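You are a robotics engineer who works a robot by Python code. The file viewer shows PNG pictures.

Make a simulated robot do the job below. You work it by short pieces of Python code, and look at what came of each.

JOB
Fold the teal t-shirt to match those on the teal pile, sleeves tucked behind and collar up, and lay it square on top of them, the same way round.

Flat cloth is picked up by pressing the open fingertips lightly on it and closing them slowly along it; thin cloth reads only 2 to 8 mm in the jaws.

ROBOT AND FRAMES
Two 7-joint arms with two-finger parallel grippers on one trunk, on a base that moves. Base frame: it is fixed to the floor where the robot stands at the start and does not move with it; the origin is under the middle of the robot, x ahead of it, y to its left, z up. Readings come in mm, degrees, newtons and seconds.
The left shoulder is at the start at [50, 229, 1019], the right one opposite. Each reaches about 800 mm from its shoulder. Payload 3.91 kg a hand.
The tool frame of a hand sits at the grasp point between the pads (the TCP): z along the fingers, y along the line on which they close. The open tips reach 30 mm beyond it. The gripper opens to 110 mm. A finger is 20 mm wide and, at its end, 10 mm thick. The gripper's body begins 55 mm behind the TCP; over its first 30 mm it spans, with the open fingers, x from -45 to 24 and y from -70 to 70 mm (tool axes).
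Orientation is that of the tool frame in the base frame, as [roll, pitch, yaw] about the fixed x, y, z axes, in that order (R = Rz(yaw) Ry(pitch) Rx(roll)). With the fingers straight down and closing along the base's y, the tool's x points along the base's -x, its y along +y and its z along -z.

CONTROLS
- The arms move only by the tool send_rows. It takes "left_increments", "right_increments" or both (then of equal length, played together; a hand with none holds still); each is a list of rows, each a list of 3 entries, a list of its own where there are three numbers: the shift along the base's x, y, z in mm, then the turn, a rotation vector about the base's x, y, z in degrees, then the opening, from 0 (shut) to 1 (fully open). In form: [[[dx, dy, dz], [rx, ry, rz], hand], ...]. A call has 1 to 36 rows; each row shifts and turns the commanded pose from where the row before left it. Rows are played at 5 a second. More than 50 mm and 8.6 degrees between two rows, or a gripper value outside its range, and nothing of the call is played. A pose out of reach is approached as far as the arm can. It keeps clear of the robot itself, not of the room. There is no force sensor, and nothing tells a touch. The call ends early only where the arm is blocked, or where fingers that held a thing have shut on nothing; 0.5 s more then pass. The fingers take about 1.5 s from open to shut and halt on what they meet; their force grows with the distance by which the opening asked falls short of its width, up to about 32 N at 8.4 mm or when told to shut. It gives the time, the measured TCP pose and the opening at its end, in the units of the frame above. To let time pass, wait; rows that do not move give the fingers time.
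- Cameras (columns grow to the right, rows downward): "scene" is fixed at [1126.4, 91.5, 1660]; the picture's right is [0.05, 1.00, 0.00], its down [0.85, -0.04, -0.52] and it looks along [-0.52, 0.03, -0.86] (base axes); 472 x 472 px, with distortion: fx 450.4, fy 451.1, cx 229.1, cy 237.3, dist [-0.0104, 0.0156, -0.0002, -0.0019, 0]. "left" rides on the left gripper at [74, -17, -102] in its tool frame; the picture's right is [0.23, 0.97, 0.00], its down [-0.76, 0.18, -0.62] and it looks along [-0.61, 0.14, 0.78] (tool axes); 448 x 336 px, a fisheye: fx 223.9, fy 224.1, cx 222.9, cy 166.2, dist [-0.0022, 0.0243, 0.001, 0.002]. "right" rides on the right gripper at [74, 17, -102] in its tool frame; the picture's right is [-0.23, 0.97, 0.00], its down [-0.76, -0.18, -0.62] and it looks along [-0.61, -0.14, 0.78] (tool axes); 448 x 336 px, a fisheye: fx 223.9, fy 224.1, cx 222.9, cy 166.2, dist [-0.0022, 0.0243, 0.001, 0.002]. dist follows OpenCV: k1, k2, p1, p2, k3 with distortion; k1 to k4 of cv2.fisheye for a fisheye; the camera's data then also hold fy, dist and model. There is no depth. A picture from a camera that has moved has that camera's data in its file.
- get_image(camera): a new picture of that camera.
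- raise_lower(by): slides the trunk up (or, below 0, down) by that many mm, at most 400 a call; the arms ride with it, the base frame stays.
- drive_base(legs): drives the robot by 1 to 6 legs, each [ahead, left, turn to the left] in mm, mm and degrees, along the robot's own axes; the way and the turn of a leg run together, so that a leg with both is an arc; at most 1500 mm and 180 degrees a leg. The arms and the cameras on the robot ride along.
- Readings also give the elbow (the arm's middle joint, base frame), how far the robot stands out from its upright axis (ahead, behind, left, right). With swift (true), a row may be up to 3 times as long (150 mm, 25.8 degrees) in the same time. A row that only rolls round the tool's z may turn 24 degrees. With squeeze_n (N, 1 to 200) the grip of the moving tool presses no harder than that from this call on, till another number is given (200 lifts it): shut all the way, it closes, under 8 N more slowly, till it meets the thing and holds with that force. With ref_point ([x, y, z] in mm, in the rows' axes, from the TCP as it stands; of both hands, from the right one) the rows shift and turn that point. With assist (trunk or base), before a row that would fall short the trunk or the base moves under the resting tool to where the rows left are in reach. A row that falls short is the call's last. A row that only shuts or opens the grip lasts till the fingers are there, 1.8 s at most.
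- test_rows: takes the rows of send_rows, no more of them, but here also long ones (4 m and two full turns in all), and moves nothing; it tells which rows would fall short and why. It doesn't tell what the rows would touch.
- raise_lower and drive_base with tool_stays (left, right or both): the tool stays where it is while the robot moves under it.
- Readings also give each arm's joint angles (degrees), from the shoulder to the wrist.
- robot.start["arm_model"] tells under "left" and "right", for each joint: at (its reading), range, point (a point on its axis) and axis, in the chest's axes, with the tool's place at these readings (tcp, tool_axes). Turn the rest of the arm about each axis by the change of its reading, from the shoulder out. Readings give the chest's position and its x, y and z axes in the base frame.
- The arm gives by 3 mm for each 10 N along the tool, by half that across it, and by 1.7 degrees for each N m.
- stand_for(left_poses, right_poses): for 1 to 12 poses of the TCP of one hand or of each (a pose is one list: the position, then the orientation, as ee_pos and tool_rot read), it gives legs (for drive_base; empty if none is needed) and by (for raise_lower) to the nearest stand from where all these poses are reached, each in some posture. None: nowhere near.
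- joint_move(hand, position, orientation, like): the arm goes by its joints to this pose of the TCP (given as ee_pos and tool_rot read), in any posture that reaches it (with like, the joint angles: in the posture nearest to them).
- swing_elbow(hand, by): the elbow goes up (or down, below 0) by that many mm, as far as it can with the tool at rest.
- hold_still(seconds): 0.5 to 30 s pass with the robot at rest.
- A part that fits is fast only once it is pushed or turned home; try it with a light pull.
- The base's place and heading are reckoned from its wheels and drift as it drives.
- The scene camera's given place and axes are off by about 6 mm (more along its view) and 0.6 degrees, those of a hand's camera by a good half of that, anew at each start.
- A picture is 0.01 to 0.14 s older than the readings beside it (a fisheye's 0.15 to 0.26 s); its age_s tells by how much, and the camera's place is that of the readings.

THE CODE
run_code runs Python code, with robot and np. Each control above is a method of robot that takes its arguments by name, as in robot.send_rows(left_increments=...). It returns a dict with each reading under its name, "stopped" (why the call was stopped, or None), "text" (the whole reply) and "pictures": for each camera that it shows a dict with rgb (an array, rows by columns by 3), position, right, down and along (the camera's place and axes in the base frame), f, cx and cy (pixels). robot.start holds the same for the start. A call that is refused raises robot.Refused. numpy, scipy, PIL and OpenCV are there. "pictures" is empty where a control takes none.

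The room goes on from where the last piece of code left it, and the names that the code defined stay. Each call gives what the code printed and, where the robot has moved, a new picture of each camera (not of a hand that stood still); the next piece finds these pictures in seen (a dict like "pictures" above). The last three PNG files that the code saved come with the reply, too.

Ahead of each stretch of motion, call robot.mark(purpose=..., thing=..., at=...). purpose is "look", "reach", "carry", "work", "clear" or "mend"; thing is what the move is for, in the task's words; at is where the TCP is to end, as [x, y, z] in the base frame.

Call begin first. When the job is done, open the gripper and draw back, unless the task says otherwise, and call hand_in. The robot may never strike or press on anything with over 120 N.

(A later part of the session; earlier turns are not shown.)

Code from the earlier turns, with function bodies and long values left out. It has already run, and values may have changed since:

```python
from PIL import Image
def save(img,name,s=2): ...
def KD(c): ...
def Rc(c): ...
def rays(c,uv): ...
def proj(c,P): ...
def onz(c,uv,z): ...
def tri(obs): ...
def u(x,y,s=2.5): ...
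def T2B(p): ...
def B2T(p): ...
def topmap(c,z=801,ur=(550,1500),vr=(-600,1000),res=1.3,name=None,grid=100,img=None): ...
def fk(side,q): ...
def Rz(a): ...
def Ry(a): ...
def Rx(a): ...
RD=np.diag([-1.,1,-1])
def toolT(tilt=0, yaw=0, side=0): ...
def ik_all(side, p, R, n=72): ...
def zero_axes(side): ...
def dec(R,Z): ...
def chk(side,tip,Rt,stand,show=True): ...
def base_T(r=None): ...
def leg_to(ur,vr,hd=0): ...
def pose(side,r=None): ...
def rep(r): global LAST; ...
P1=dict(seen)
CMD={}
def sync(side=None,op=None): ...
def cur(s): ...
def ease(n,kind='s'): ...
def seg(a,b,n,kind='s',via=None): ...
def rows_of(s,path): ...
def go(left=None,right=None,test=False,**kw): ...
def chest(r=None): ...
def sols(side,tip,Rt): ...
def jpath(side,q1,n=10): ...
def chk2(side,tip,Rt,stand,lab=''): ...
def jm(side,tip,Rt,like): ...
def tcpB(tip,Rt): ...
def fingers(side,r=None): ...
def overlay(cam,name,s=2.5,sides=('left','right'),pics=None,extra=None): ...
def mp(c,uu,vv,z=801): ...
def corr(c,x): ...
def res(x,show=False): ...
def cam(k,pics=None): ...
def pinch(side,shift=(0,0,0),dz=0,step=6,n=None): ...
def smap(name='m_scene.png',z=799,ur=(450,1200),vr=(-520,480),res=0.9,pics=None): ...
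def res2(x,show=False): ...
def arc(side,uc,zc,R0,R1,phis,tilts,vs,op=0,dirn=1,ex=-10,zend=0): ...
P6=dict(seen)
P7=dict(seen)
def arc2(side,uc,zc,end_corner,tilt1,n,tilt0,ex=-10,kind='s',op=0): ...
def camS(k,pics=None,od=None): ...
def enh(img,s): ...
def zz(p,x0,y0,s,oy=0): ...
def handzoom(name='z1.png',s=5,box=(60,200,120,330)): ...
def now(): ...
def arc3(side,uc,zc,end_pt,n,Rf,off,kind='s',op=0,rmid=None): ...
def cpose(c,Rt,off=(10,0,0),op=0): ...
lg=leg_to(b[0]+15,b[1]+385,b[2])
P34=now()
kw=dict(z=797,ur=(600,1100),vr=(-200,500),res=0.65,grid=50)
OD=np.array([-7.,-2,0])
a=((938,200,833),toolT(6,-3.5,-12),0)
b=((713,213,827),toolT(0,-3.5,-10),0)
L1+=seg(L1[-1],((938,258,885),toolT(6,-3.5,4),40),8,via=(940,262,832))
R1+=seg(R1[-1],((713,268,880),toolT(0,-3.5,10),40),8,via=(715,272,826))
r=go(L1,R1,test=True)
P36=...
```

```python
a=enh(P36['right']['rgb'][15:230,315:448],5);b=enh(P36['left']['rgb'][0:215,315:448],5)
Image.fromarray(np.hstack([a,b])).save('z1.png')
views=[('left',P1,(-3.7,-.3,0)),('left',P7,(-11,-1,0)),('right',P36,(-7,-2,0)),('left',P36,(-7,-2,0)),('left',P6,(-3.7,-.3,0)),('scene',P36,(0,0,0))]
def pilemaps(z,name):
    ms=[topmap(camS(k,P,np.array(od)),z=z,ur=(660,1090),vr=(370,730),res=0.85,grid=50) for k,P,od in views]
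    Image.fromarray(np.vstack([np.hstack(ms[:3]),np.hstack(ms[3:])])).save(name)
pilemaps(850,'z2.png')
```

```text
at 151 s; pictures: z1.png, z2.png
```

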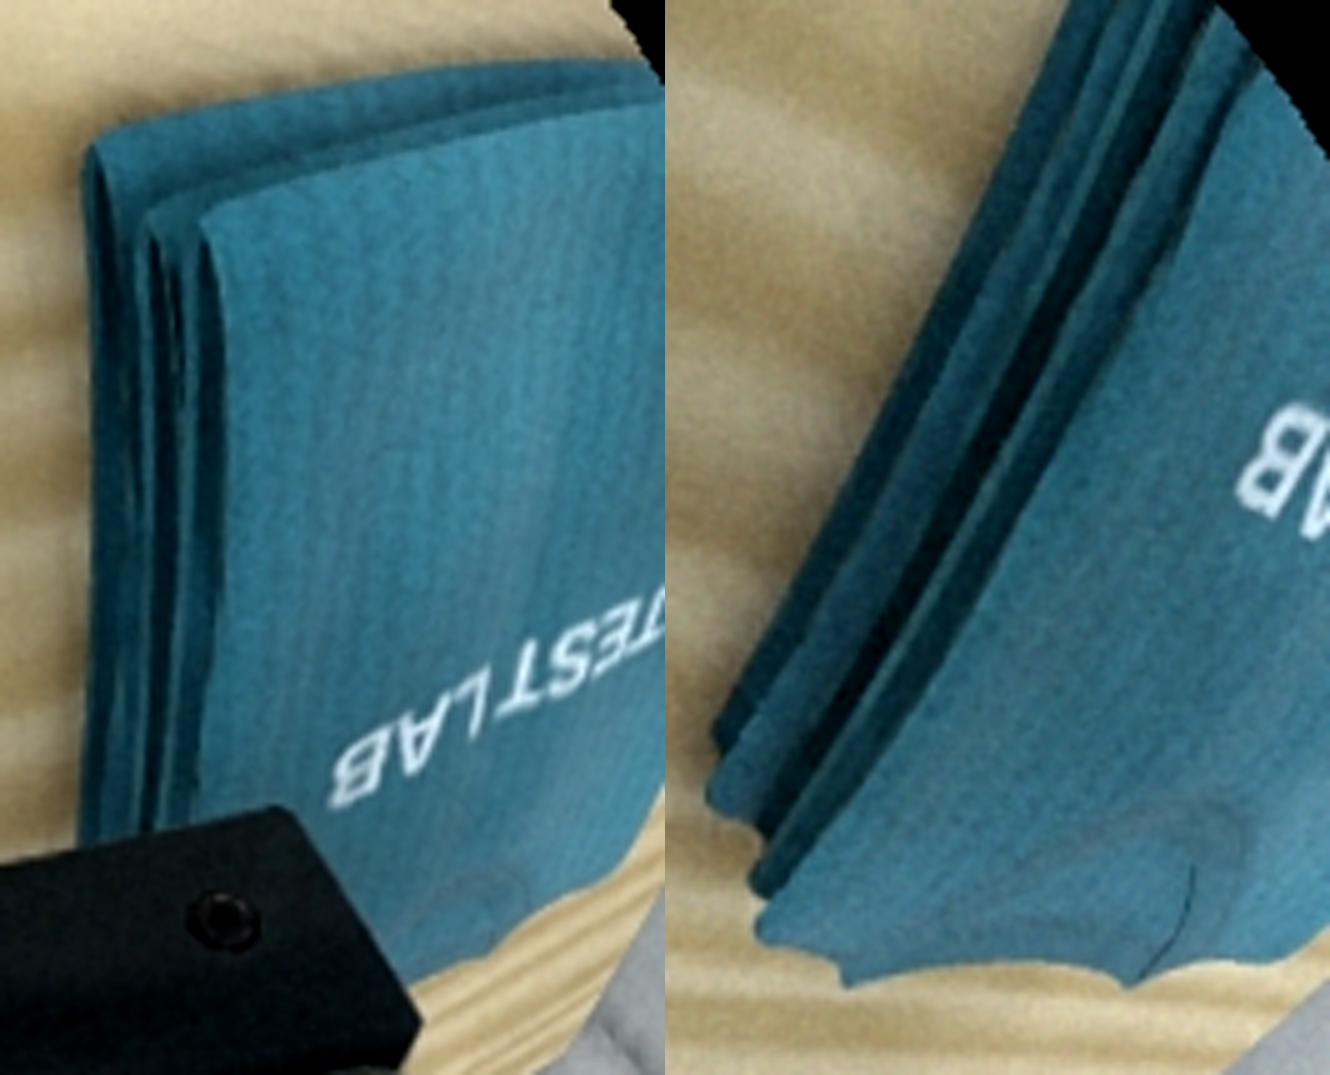

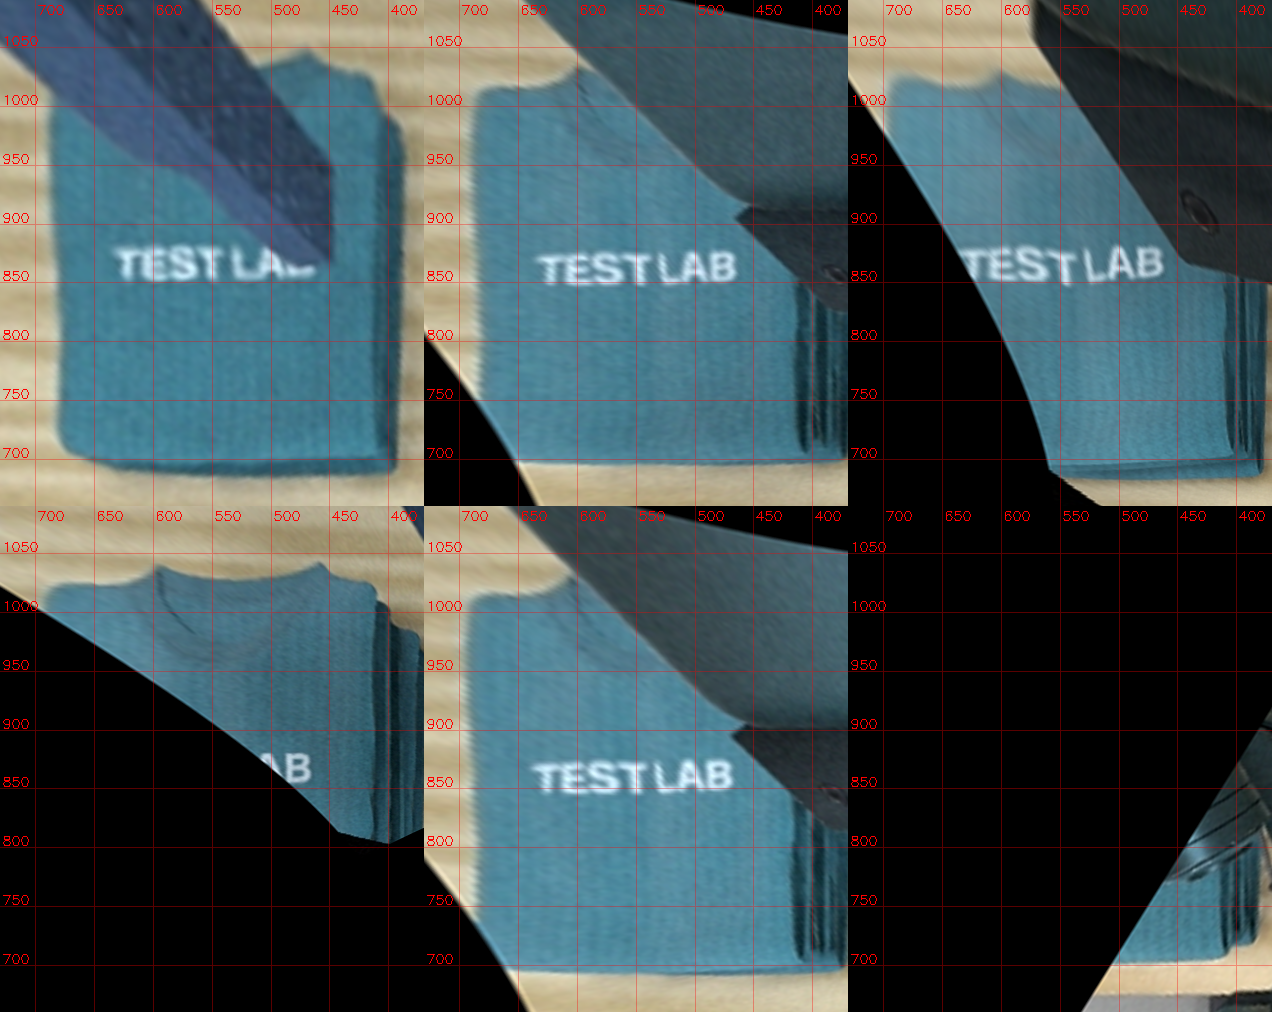

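```python
def dp(side,items,sg,show=True):
    layers=[]
    for tip,Rt,st in items:
        ur,vr,hd,tr=st;p=np.array(tip,float)-30*Rt[:,2]
        o,d=ik_all(side,Rz(hd).T@(p-np.array([ur,vr,1019.3+tr])),Rz(hd).T@Rt,60)
        o=[x for x in o if x[0][5]*sg>0]
        if not o: print('  none at',np.array(tip),d);return
        layers.append(o)
    val=np.array([x[2] for x in layers[0]]);back=[]
    for a,b in zip(layers[:-1],layers[1:]):
        A=np.array([x[0] for x in a]);B=np.array([x[0] for x in b]);D=np.abs(A[:,None]-B[None]).max(2)
        V=np.where(D<28,val[:,None]-D*1e-3,-1e3);i=V.argmax(0);val=np.minimum(V.max(0),[x[2] for x in b]);back.append(i)
        if val.max()<-100: print('  break at',len(back),np.array(items[len(back)][0]));return
    j=val.argmax();print(' ',side,'margin %.0f'%val[j]);idx=[j]
    for i in back[::-1]: idx.append(i[idx[-1]])
    idx=idx[::-1]
    if show:
        for k in range(0,len(idx),5): print('    ',np.array(items[k][0]).round(),layers[k][idx[k]][0].round())
def carry_items(side,y0,tiltEnd):
    sP=(440,30,-9,200);sQ=(440,30,-9,264);sF=(385,380,12,264)
    sgn=1 if side=='left' else -1
    def P(c,psi,z,lean,fw):
        tip=np.array([c[0],c[1],z])+sgn*107*np.array([np.cos(np.radians(psi)),np.sin(np.radians(psi)),0])
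        R=Rz(psi)@Rx(lean)@Ry(-fw)@Rz(y0)@RD
        return tip,R
    it=[]
    for t in np.linspace(0,1,8): it.append(P((812,-42+130*t),-3,808+380*t,9+6*t,8+8*t)+(sP,))
    for t in np.linspace(0,1,9): it.append(P((812+110*t,88-60*t),-3+72*t,1252,15-50*t,16-16*t)+(sQ,))
    for t in np.linspace(0,1,6): it.append(P((880+190*t,547),90,1252-70*t,-35,0)+(sF,))
    for t in np.linspace(0,1,10): it.append(P((1070-355*t,547),90,1182-305*t,-35+(35-tiltEnd)*t,0)+(sF,))
    return it
for te in (30,45):
    print('tiltEnd',te)
    dp('left',carry_items('left',0,te),-1,te==30)
    print(' R flipped');dp('right',carry_items('right',0,te),-1,te==30)
    print(' R rolled');dp('right',carry_items('right',180,te),1,te==30)
    print(' R as is');dp('right',carry_items('right',0,te),1,te==30)
```

```text
tiltEnd 30
  left margin 17
     [919. -48. 808.] [ 63.   3. -88.  69.  54. -87.  74.]
     [ 919.   45. 1079.] [ 118.   18. -111.   99.   99.  -86.   79.]
     [ 943.  101. 1252.] [ 136.   27. -119.   92.  117.  -85.   78.]
     [ 962.  128. 1252.] [113.  51. -87. 110.  91. -83. 130.]
     [ 994.  654. 1210.] [ 87.  29. -64.  79.  62. -84. 123.]
     [ 991.  654. 1114.] [ 65.  24. -46.  83.  43. -87. 117.]
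     [794. 654. 945.] [  6.  13. -13. 122.  12. -93.  98.]
 R flipped
  right margin 10
     [705. -36. 808.] [  81.   18. -126.  124.   47.  -59.  116.]
     [ 705.   56. 1079.] [ 132.    7. -102.  129.  101.  -53.  116.]
     [ 736.   45. 1252.] [137.  10. -94. 111. 125. -73.  73.]
     [ 855.  -57. 1252.] [129.  15. -98. 107.  99. -90.  19.]
     [ 994.  440. 1210.] [ 118.   15. -111.   82.   84.  -73.  -10.]
     [ 991.  440. 1114.] [ 84.  18. -79.  86.  51. -91. -14.]
     [794. 440. 945.] [  58.   18.  -89.  113.   28. -102.   12.]
 R rolled
  right margin 10
     [705. -36. 808.] [  81.   18. -126.  124. -133.   59.  116.]
     [ 705.   56. 1079.] [ 132.    7. -102.  129.  -79.   53.  116.]
     [ 736.   45. 1252.] [132.  10. -90. 111. -59.  78.  76.]
     [ 855.  -57. 1252.] [124.  15. -94. 107. -84.  94.  20.]
     [ 994.  440. 1210.] [ 122.   14. -116.   82.  -91.   69.  -10.]
     [ 991.  440. 1114.] [  97.   19.  -97.   86. -117.   80.   -7.]
     [794. 440. 945.] [  68.   17.  -99.  113. -144.   96.   21.]
 R as is
  break at 17 [ 880.  440. 1252.]
tiltEnd 45
  left margin 17
 R flipped
  right margin 10
 R rolled
  right margin 10
 R as is
  break at 17 [ 880.  440. 1252.]
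at 151 s; pictures: none, as the robot has not moved
```

```python
def toolB(psi,lean,fw,y0=0): return Rz(psi)@Rx(lean)@Ry(-fw)@Rz(y0)@RD
robot.mark(purpose='reach',thing='teal t-shirt (folded end)',at=tcpB((925,-44,806),toolB(-2,9,6)))
b=base_T();lg=leg_to(440,28,b[2]);lg[2]=0.0;print(lg)
rep(robot.drive_base(legs=[lg]));sync()
a=cur('left');L1=seg(a,((925,-44,858),toolB(-2,9,6),40),26,via=(930,20,925))
a=cur('right');R1=[]
for e in ease(26,'lin'):
    p=(1-e)**2*a[0]+2*e*(1-e)*np.array((700,10,925))+e*e*np.array((701,-35,858))
    R1.append((p,toolB(-4,10-e,6*e,-180*e),40))
r=go(L1,R1,test=True)
if 'short' not in r['text']:
    go(L1,R1);P37=now()
    Image.fromarray(np.hstack([topmap(cam('left',P37),z=808,ur=(810,1010),vr=(-130,70),res=0.35,grid=20),topmap(cam('right',P37),z=808,ur=(610,810),vr=(-130,70),res=0.35,grid=20)])).save('z1.png')
```

```text
[30.50090910280801, -106.11338376839767, 0.0]
t 152.7 stopped None base [442.   27.6  -9.2] chest [ 442.5   27.1 1219.4] out [520.0, 300.0, 480.0, 300.0]
  left tipT [950.3 148.1 885. ] zT [0.11, 0.06, -0.99] open 40.7 q [67.0, 41.0, -80.0, 98.0, 65.0, -87.0, 61.0] elbT [ 783.  397. 1126.]
  right tipT [725.5 159.3 880.5] zT [0.01, 0.17, -0.99] open 38.5 q [77.0, -12.0, -103.0, 95.0, -106.0, 71.0, -76.0] elbT [ 757. -172. 1149.]
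left rows 26 max step 10.2 mm 0.3 deg
right rows 26 max step 12.0 mm 7.6 deg
every row is in reach
left rows 26 max step 10.2 mm 0.3 deg
right rows 26 max step 12.0 mm 7.6 deg
t 158.4 stopped None base [442.1  27.3  -9.2] chest [ 442.4   27.  1219.5] out [530.0, 300.0, 300.0, 410.0]
  left tipT [925.3 -44.3 857.6] zT [0.11, 0.15, -0.98] open 40.7 q [68.0, 5.0, -85.0, 73.0, 60.0, -93.0, 74.0] elbT [ 814.  209. 1102.]
  right tipT [700.8 -35.2 858.2] zT [0.12, 0.15, -0.98] open 38.5 q [50.0, 28.0, -87.0, 129.0, -135.0, 91.0, 93.0] elbT [ 650. -365. 1036.]
  err left [ 0.3 -0.2 -0.4] 0.2 deg
  err right [-0.4 -0.2  0.1] 0.4 deg
at 158 s; pictures: scene, right, left, z1.png
```

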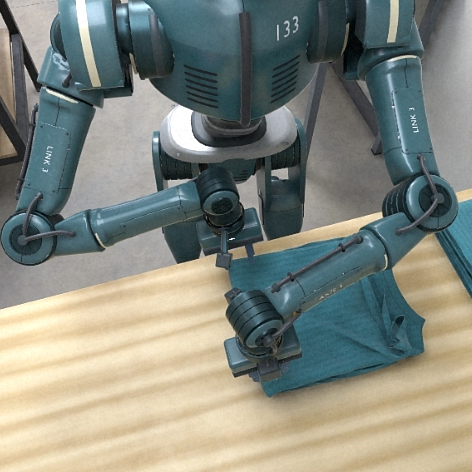

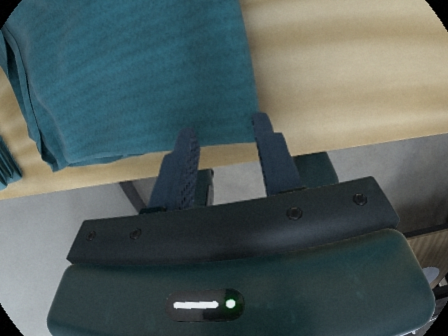

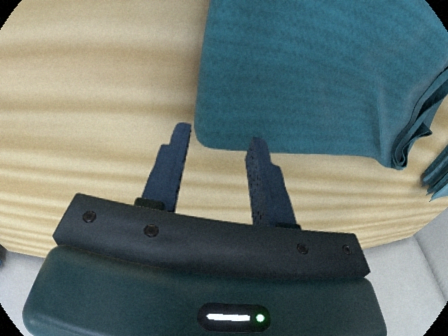

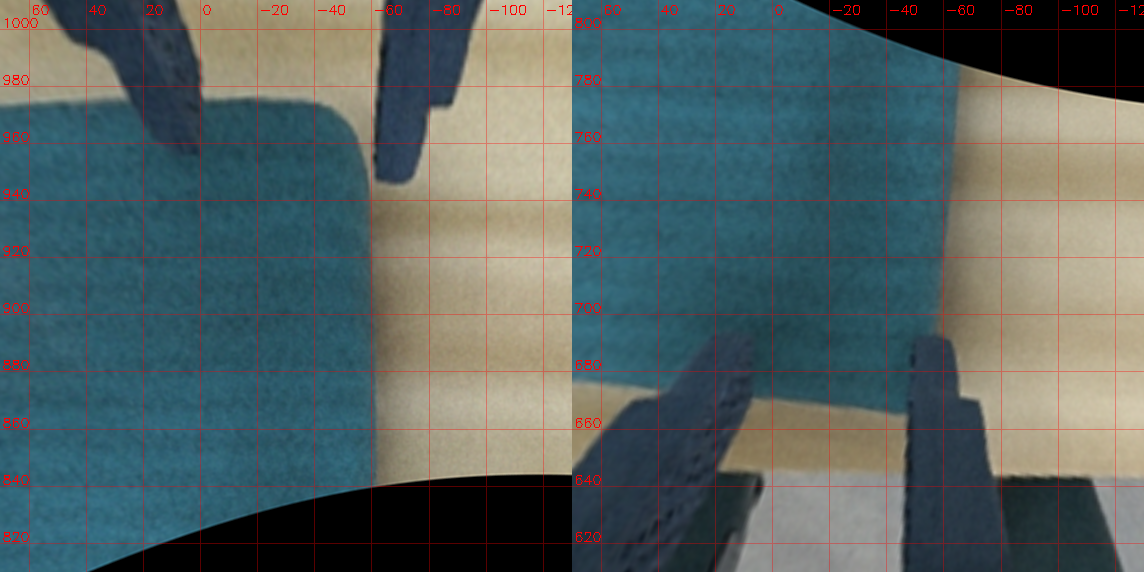

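```python
L1=seg(cur('left'),((926,-41,799.5),toolB(-1,10.5,6),42),6,'out');R1=seg(cur('right'),((701,-40,802),toolB(-4,10.5,6,-180),42),6,'out')
r=go(L1,R1);handzoom(box=(50,210,110,340),s=4.4)
```

```text
left rows 6 max step 15.2 mm 0.5 deg
right rows 6 max step 14.6 mm 0.4 deg
t 160.1 stopped None base [442.1  27.3  -9.2] chest [ 441.7   27.5 1219.6] out [530.0, 300.0, 300.0, 420.0]
  left tipT [925.9 -41.8 802. ] zT [0.11, 0.18, -0.98] open 40.5 q [63.0, 2.0, -88.0, 64.0, 56.0, -88.0, 72.0] elbT [ 800.  194. 1078.]
  right tipT [700.8 -39.9 806. ] zT [0.12, 0.17, -0.98] open 41.6 q [45.0, 30.0, -90.0, 124.0, -141.0, 82.0, 88.0] elbT [ 627. -375. 1022.]
  err left [-0.1 -0.7  2.5] 0.1 deg
  err right [-0.4  0.1  4. ] 0.4 deg
at 160 s; pictures: scene, right, left, z1.png
```

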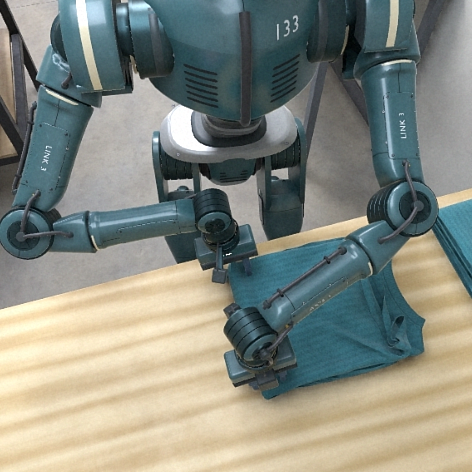

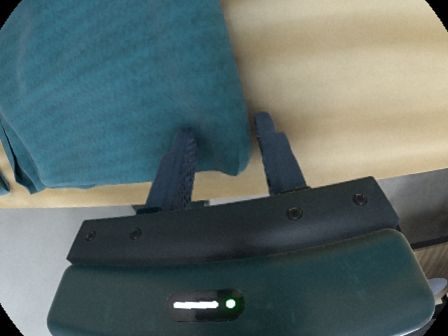

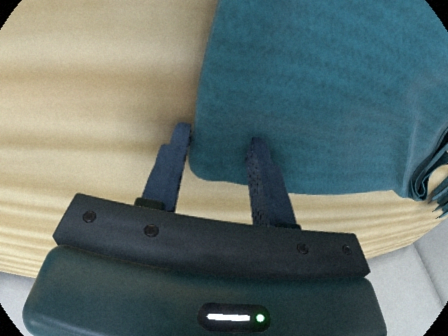

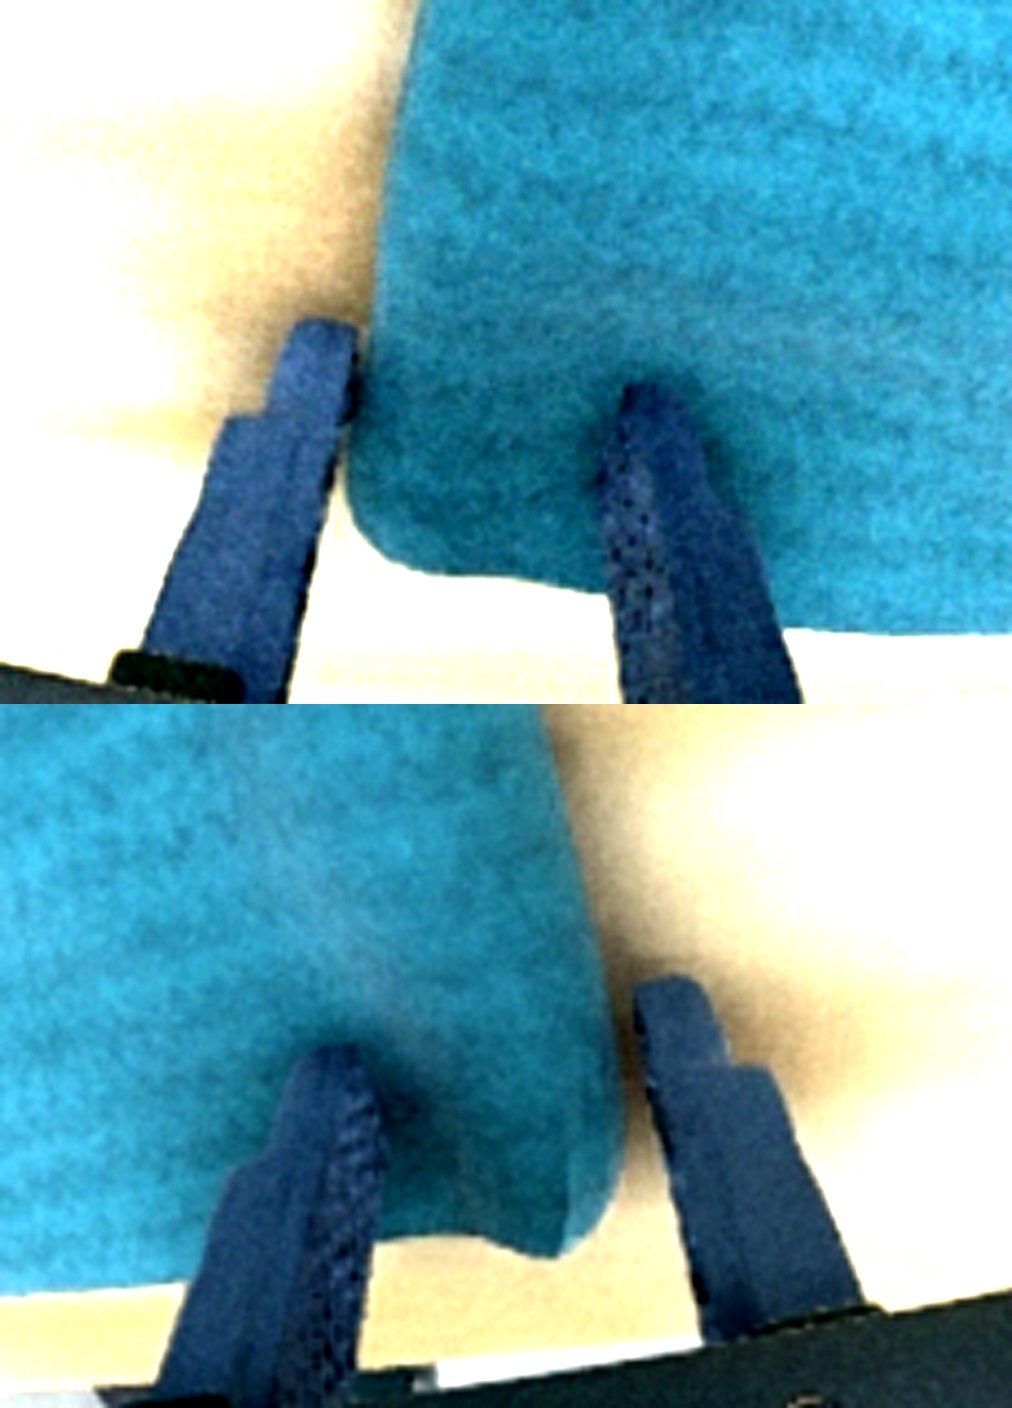

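```python
print(cur('left')); print(cur('right')); print(CMD); print(OD)
P=now()
from PIL import Image
for k in P: Image.fromarray(P[k]['rgb']).resize((P[k]['rgb'].shape[1]*2,P[k]['rgb'].shape[0]*2),Image.LANCZOS).save(f'/tmp/v_{k}.png')
```

```text
(array([926. , -41. , 799.5]), array([[-1. ,  0. ,  0.1],
       [ 0. ,  1. ,  0.2],
       [-0.1,  0.2, -1. ]]), 42.0)
(array([701., -40., 802.]), array([[ 1. , -0.1,  0.1],
       [-0.1, -1. ,  0.2],
       [ 0.1, -0.2, -1. ]]), 42.0)
{'left': (array([908.4, 168.7, 828.8]), array([[-1. , -0.2,  0.1],
       [-0.2,  1. ,  0.2],
       [-0.1,  0.2, -1. ]]), 0.38181818181818183), 'right': (array([689. , 117.7, 831.3]), array([[ 1. ,  0.2,  0.1],
       [ 0.1, -1. ,  0.2],
       [ 0.1, -0.2, -1. ]]), 0.38181818181818183)}
[-7. -2.  0.]
at 160 s; pictures: v_scene.png, v_left.png, v_right.png
```

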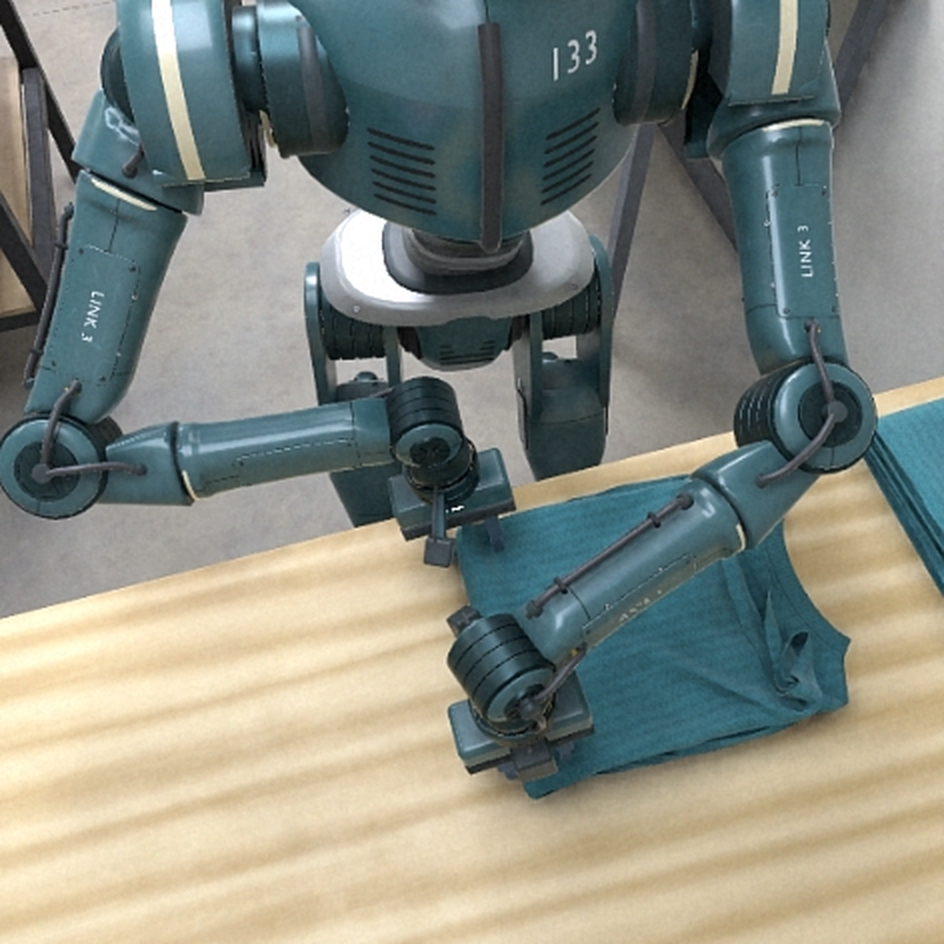

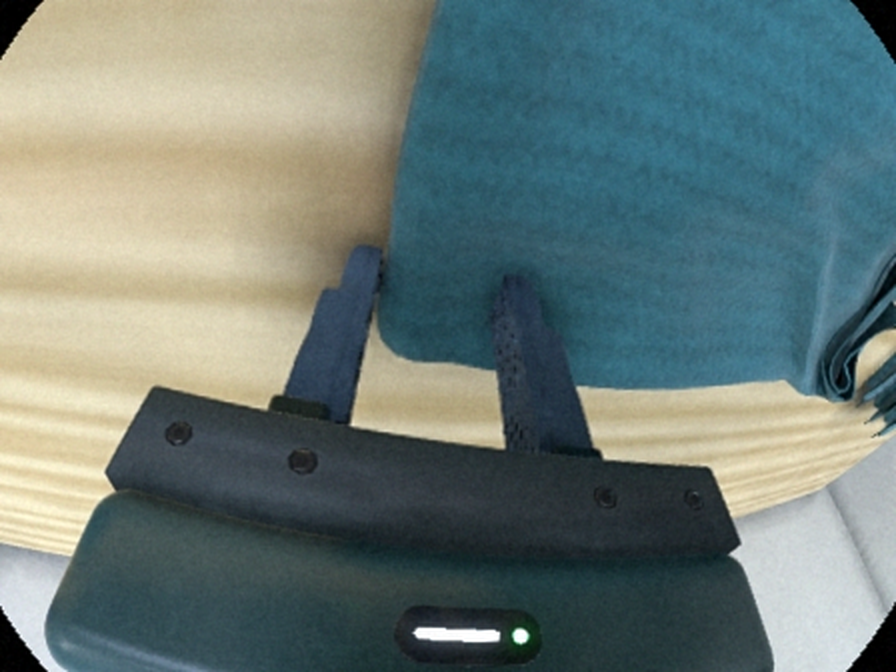

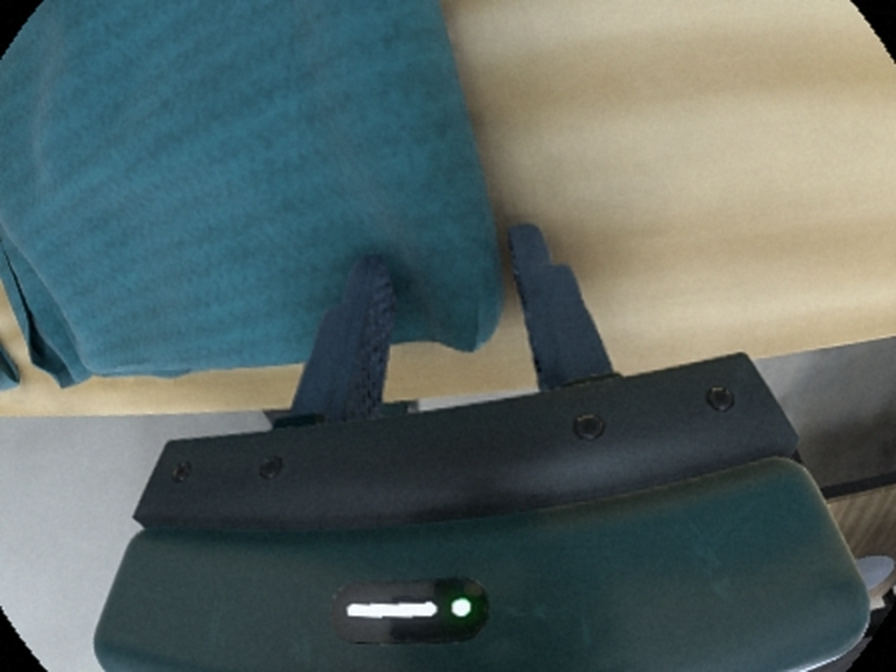

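```python
def closepath(side):
    tip,Rt,o0=cur(side)
    psi,y0=(-1,0) if side=='left' else (-4,-180)
    sg=1 if side=='left' else -1
    I=tip+sg*Rt[:,1]*o0/2
    out=[]
    ops=[37,32,27,22,17,13,0,0,0]
    for op in ops:
        oe=max(op,10)
        lean=min(18,np.degrees(np.arcsin(9.5/(oe+10))))
        R=toolB(psi,lean,6,y0)
        t=I-sg*R[:,1]*oe/2
        if op<15: t=t+np.array([0,0,-0.5])
        out.append((t,R,op))
    return out
Lp,Rp=closepath('left'),closepath('right')
for a,b in zip(Lp,Rp): print(a[0],b[0],a[2])
r=go(Lp,Rp,test=True)
if 'short' not in r['text']:
    robot.mark(purpose='reach',thing='teal t-shirt (folded end)',at=tcpB(Lp[-1][0],Lp[-1][1]))
    r=go(Lp,Rp)
    handzoom('z1.png',4,(60,220,110,340))
```

```text
[926.  -38.5 799.6] [701.2 -37.5 802.1] 37
[926.1 -35.9 799.7] [701.4 -34.9 802.2] 32
[926.1 -33.4 799.9] [701.5 -32.4 802.4] 27
[926.2 -30.9 800.1] [701.7 -29.9 802.6] 22
[926.2 -28.4 800.7] [701.9 -27.5 803.2] 17
[926.3 -26.5 800.8] [702.  -25.6 803.3] 13
[926.3 -25.1 801.3] [702.1 -24.1 803.8] 0
[926.3 -25.1 801.3] [702.1 -24.1 803.8] 0
[926.3 -25.1 801.3] [702.1 -24.1 803.8] 0
left rows 9 max step 2.1 mm 2.4 deg
right rows 9 max step 2.1 mm 2.4 deg
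every row is in reach
left rows 9 max step 2.1 mm 2.4 deg
right rows 9 max step 2.1 mm 2.4 deg
t 161.9 stopped None base [442.1  27.3  -9.2] chest [ 441.6   26.8 1219. ] out [530.0, 300.0, 300.0, 440.0]
  left tipT [925.6 -27.3 803.6] zT [0.11, 0.3, -0.95] open 8.4 q [64.0, -0.0, -91.0, 62.0, 57.0, -92.0, 72.0] elbT [ 801.  180. 1086.]
  right tipT [702.6 -25.  808.1] zT [0.13, 0.3, -0.94] open 7.7 q [44.0, 33.0, -89.0, 124.0, -141.0, 73.0, 87.0] elbT [ 616. -386. 1023.]
  err left [-0.8 -1.9  2.3] 0.5 deg
  err right [ 0.3 -0.9  4.2] 0.4 deg
at 162 s; pictures: scene, right, left, z1.png
```

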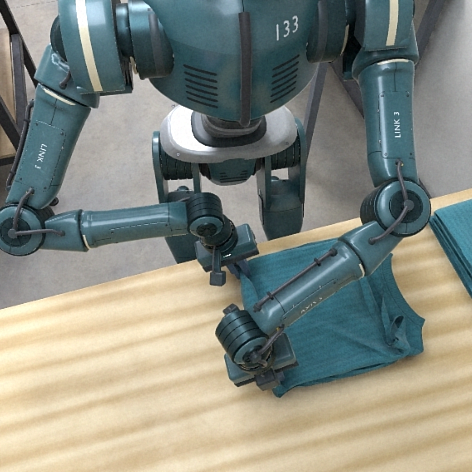

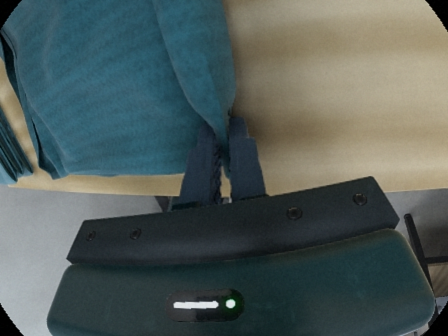

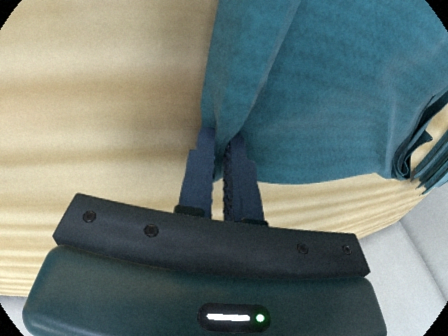

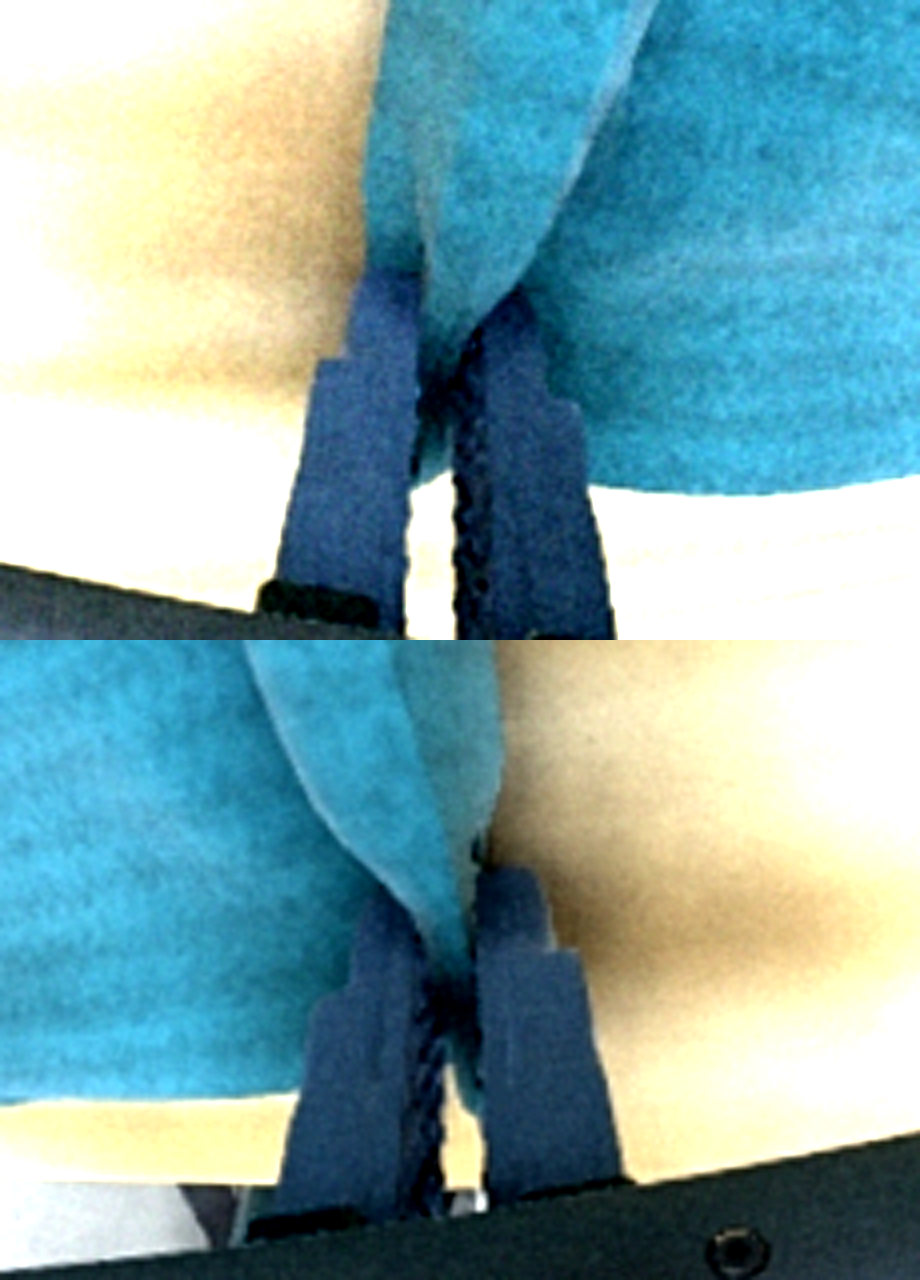

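```python
def pair(mid,psi,lean,fw,half=112,dzr=2,op=0):
    d=Rz(psi)@np.array([half,0,0.]);m=np.array(mid,float)
    return (m+d,toolB(psi,lean,fw),op),(m-d+np.array([0,0,dzr]),toolB(psi,lean,fw,-180),op)
L1,R1=pair((813,5,905),-1.5,14,9)
Lp=seg(cur('left'),L1,6);Rp=seg(cur('right'),R1,6)
r=go(Lp,Rp,test=True)
if 'short' not in r['text']:
    robot.mark(purpose='carry',thing='folded teal t-shirt',at=tcpB(L1[0],L1[1]))
    r=go(Lp,Rp)
    P=now()
    for k in P: Image.fromarray(P[k]['rgb']).resize((P[k]['rgb'].shape[1]*2,P[k]['rgb'].shape[0]*2),Image.LANCZOS).save(f'/tmp/v_{k}.png')
```

```text
left rows 6 max step 22.5 mm 1.1 deg
right rows 6 max step 22.7 mm 1.1 deg
every row is in reach
left rows 6 max step 22.5 mm 1.1 deg
right rows 6 max step 22.7 mm 1.1 deg
t 163.6 stopped None base [442.   27.3  -9.2] chest [ 442.8   27.1 1218.3] out [520.0, 300.0, 330.0, 380.0]
  left tipT [925.    1.5 904.9] zT [0.16, 0.23, -0.96] open 7.7 q [72.0, 12.0, -85.0, 85.0, 61.0, -101.0, 78.0] elbT [ 825.  245. 1126.]
  right tipT [701.3   7.9 907.1] zT [0.16, 0.24, -0.96] open 7.5 q [52.0, 21.0, -83.0, 132.0, -132.0, 94.0, 96.0] elbT [ 675. -334. 1038.]
  err left [ 0.1 -0.4 -0.1] 0.3 deg
  err right [ 0.3 -0.1  0. ] 0.3 deg
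at 164 s; pictures: scene, right, left, v_scene.png, v_left.png, v_right.png
```

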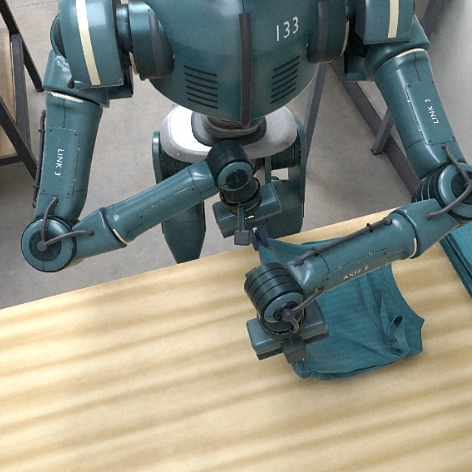

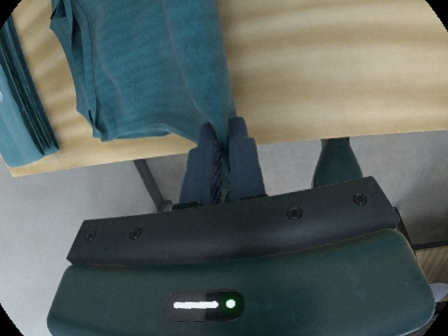

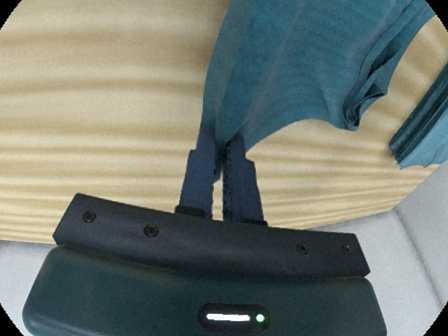

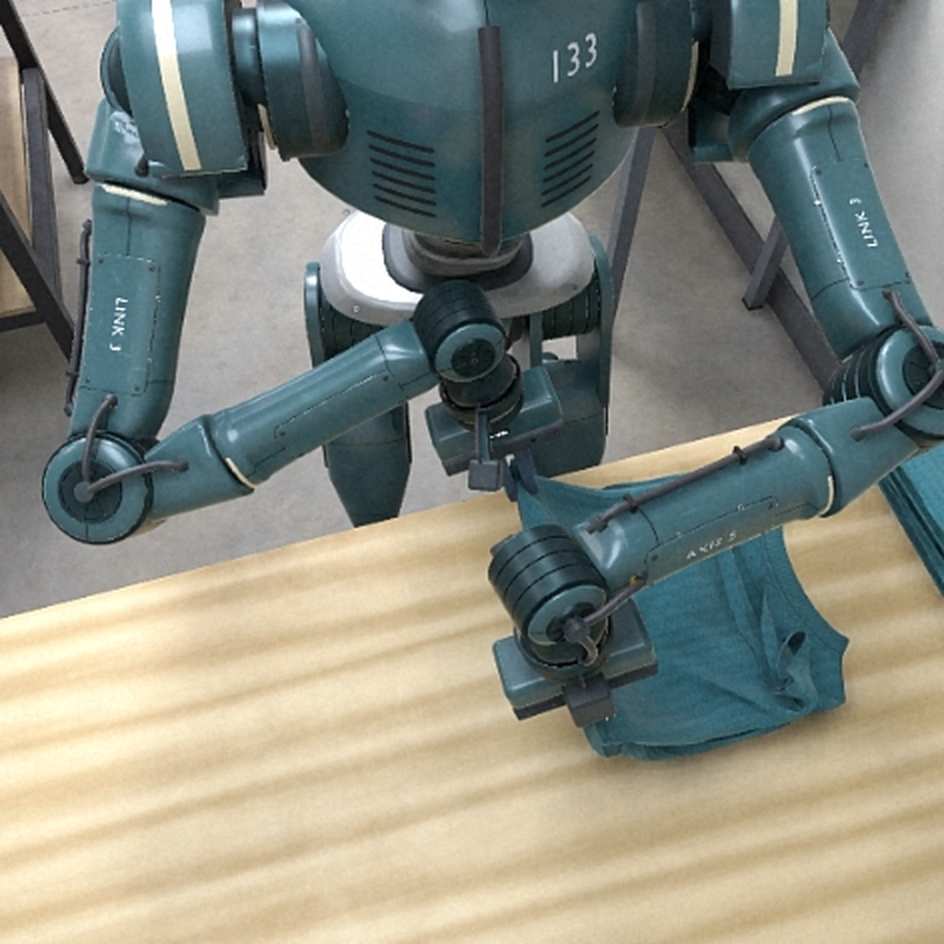

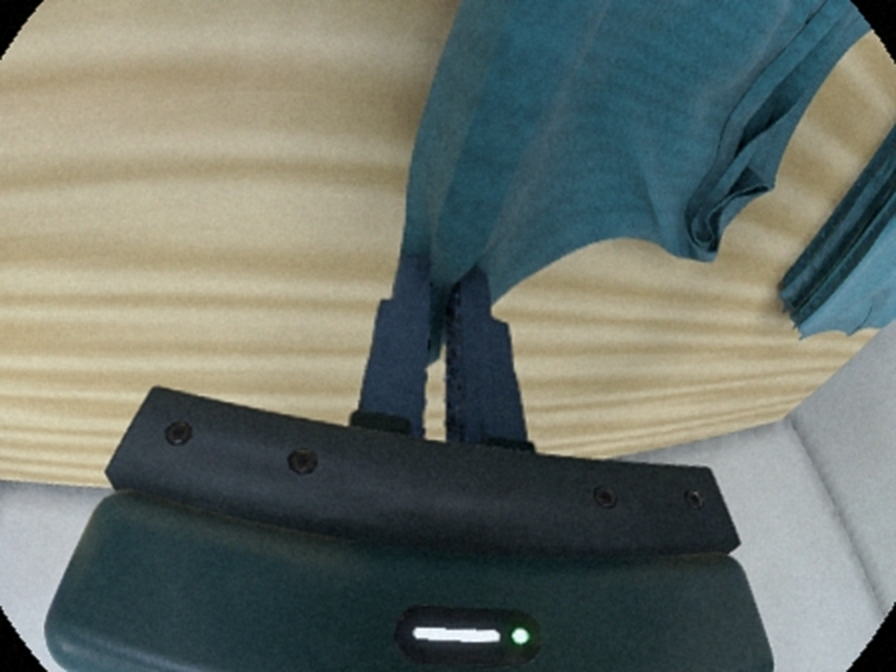

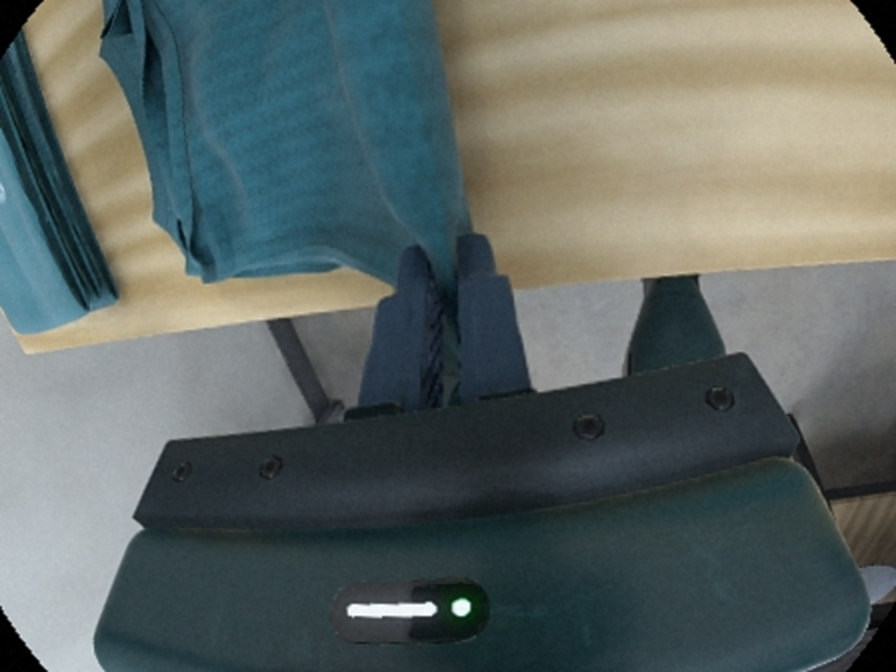

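```python
L2,R2=pair((812,90,1188),-3,15,16)
Lp=seg(cur('left'),L2,14);Rp=seg(cur('right'),R2,14)
r=go(Lp,Rp,test=True)
st=(442,27.3,-9.2,200)
for i in (3,7,10,13):
    chk2('left',Lp[i][0],Lp[i][1],st);chk2('right',Rp[i][0],Rp[i][1],st)
```

```text
left rows 14 max step 26.8 mm 0.7 deg
right rows 14 max step 27.0 mm 0.7 deg
every row is in reach
 left [925.  22. 972.] d=450 | m=32 [102, 13, -112, 93, 89, -83, 84] | m=32 [102, 13, -112, 93, -91, 83, -96]
 right [701.  29. 974.] d=277 | m=10 [144, -12, -130, 134, 74, -17, -36] | m=10 [144, -12, -130, 134, -106, 17, 144]
 left [ 924.   51. 1072.] d=428 | m=31 [120, 18, -116, 99, 101, -84, 79] | m=31 [120, 18, -116, 99, -79, 84, -101]
 right [ 701.   60. 1074.] d=296 | m=14 [154, -2, -115, 130, 120, -29, -75] | m=14 [154, -2, -115, 130, -60, 29, 105]
 left [ 924.   71. 1142.] d=426 | m=28 [130, 21, -116, 99, 107, -87, 73] | m=28 [130, 21, -116, 99, -73, 87, -107]
 right [ 700.   82. 1144.] d=328 | m=21 [145, 5, -99, 123, 119, -51, -73] | m=21 [145, 5, -99, 123, -61, 51, 107]
 left [ 924.   84. 1188.] d=431 | m=27 [139, 21, -120, 98, 114, -86, 67] | m=27 [139, 21, -120, 98, -66, 86, -113]
 right [ 700.   96. 1190.] d=356 | m=28 [140, 6, -89, 116, 118, -64, -72] | m=28 [140, 6, -89, 116, -62, 64, 108]
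at 164 s; pictures: scene
```

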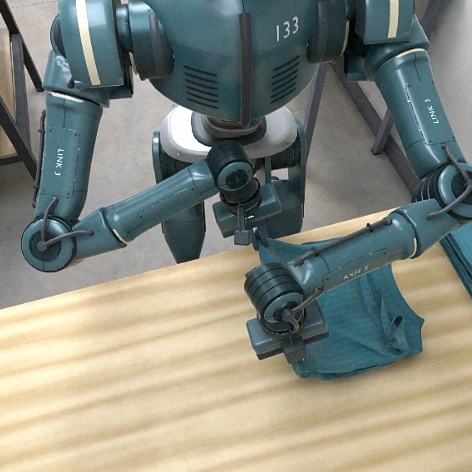

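```python
robot.mark(purpose='carry',thing='folded teal t-shirt',at=tcpB(L2[0],L2[1]))
r=go(Lp,Rp)
def big(P=None):
    P=P or now()
    for k in P: Image.fromarray(P[k]['rgb']).resize((P[k]['rgb'].shape[1]*2,P[k]['rgb'].shape[0]*2),Image.LANCZOS).save(f'/tmp/v_{k}.png')
    return P
P50=big()
```

```text
left rows 14 max step 26.8 mm 0.7 deg
right rows 14 max step 27.0 mm 0.7 deg
t 167.0 stopped None base [442.   27.3  -9.2] chest [ 442.8   27.2 1220.4] out [490.0, 300.0, 410.0, 300.0]
  left tipT [ 923.6   84.2 1188.2] zT [0.29, 0.23, -0.93] open 7.7 q [123.0, 26.0, -100.0, 98.0, 101.0, -101.0, 71.0] elbT [ 786.  324. 1376.]
  right tipT [ 699.8   95.4 1190.2] zT [0.29, 0.23, -0.93] open 7.5 q [106.0, -2.0, -65.0, 117.0, -85.0, 98.0, 118.0] elbT [ 751. -223. 1316.]
  err left [-0.2  0.1  0.2] 0.3 deg
  err right [-0.3 -0.5  0.2] 0.1 deg
at 168 s; pictures: scene, right, left, v_scene.png, v_left.png, v_right.png
```

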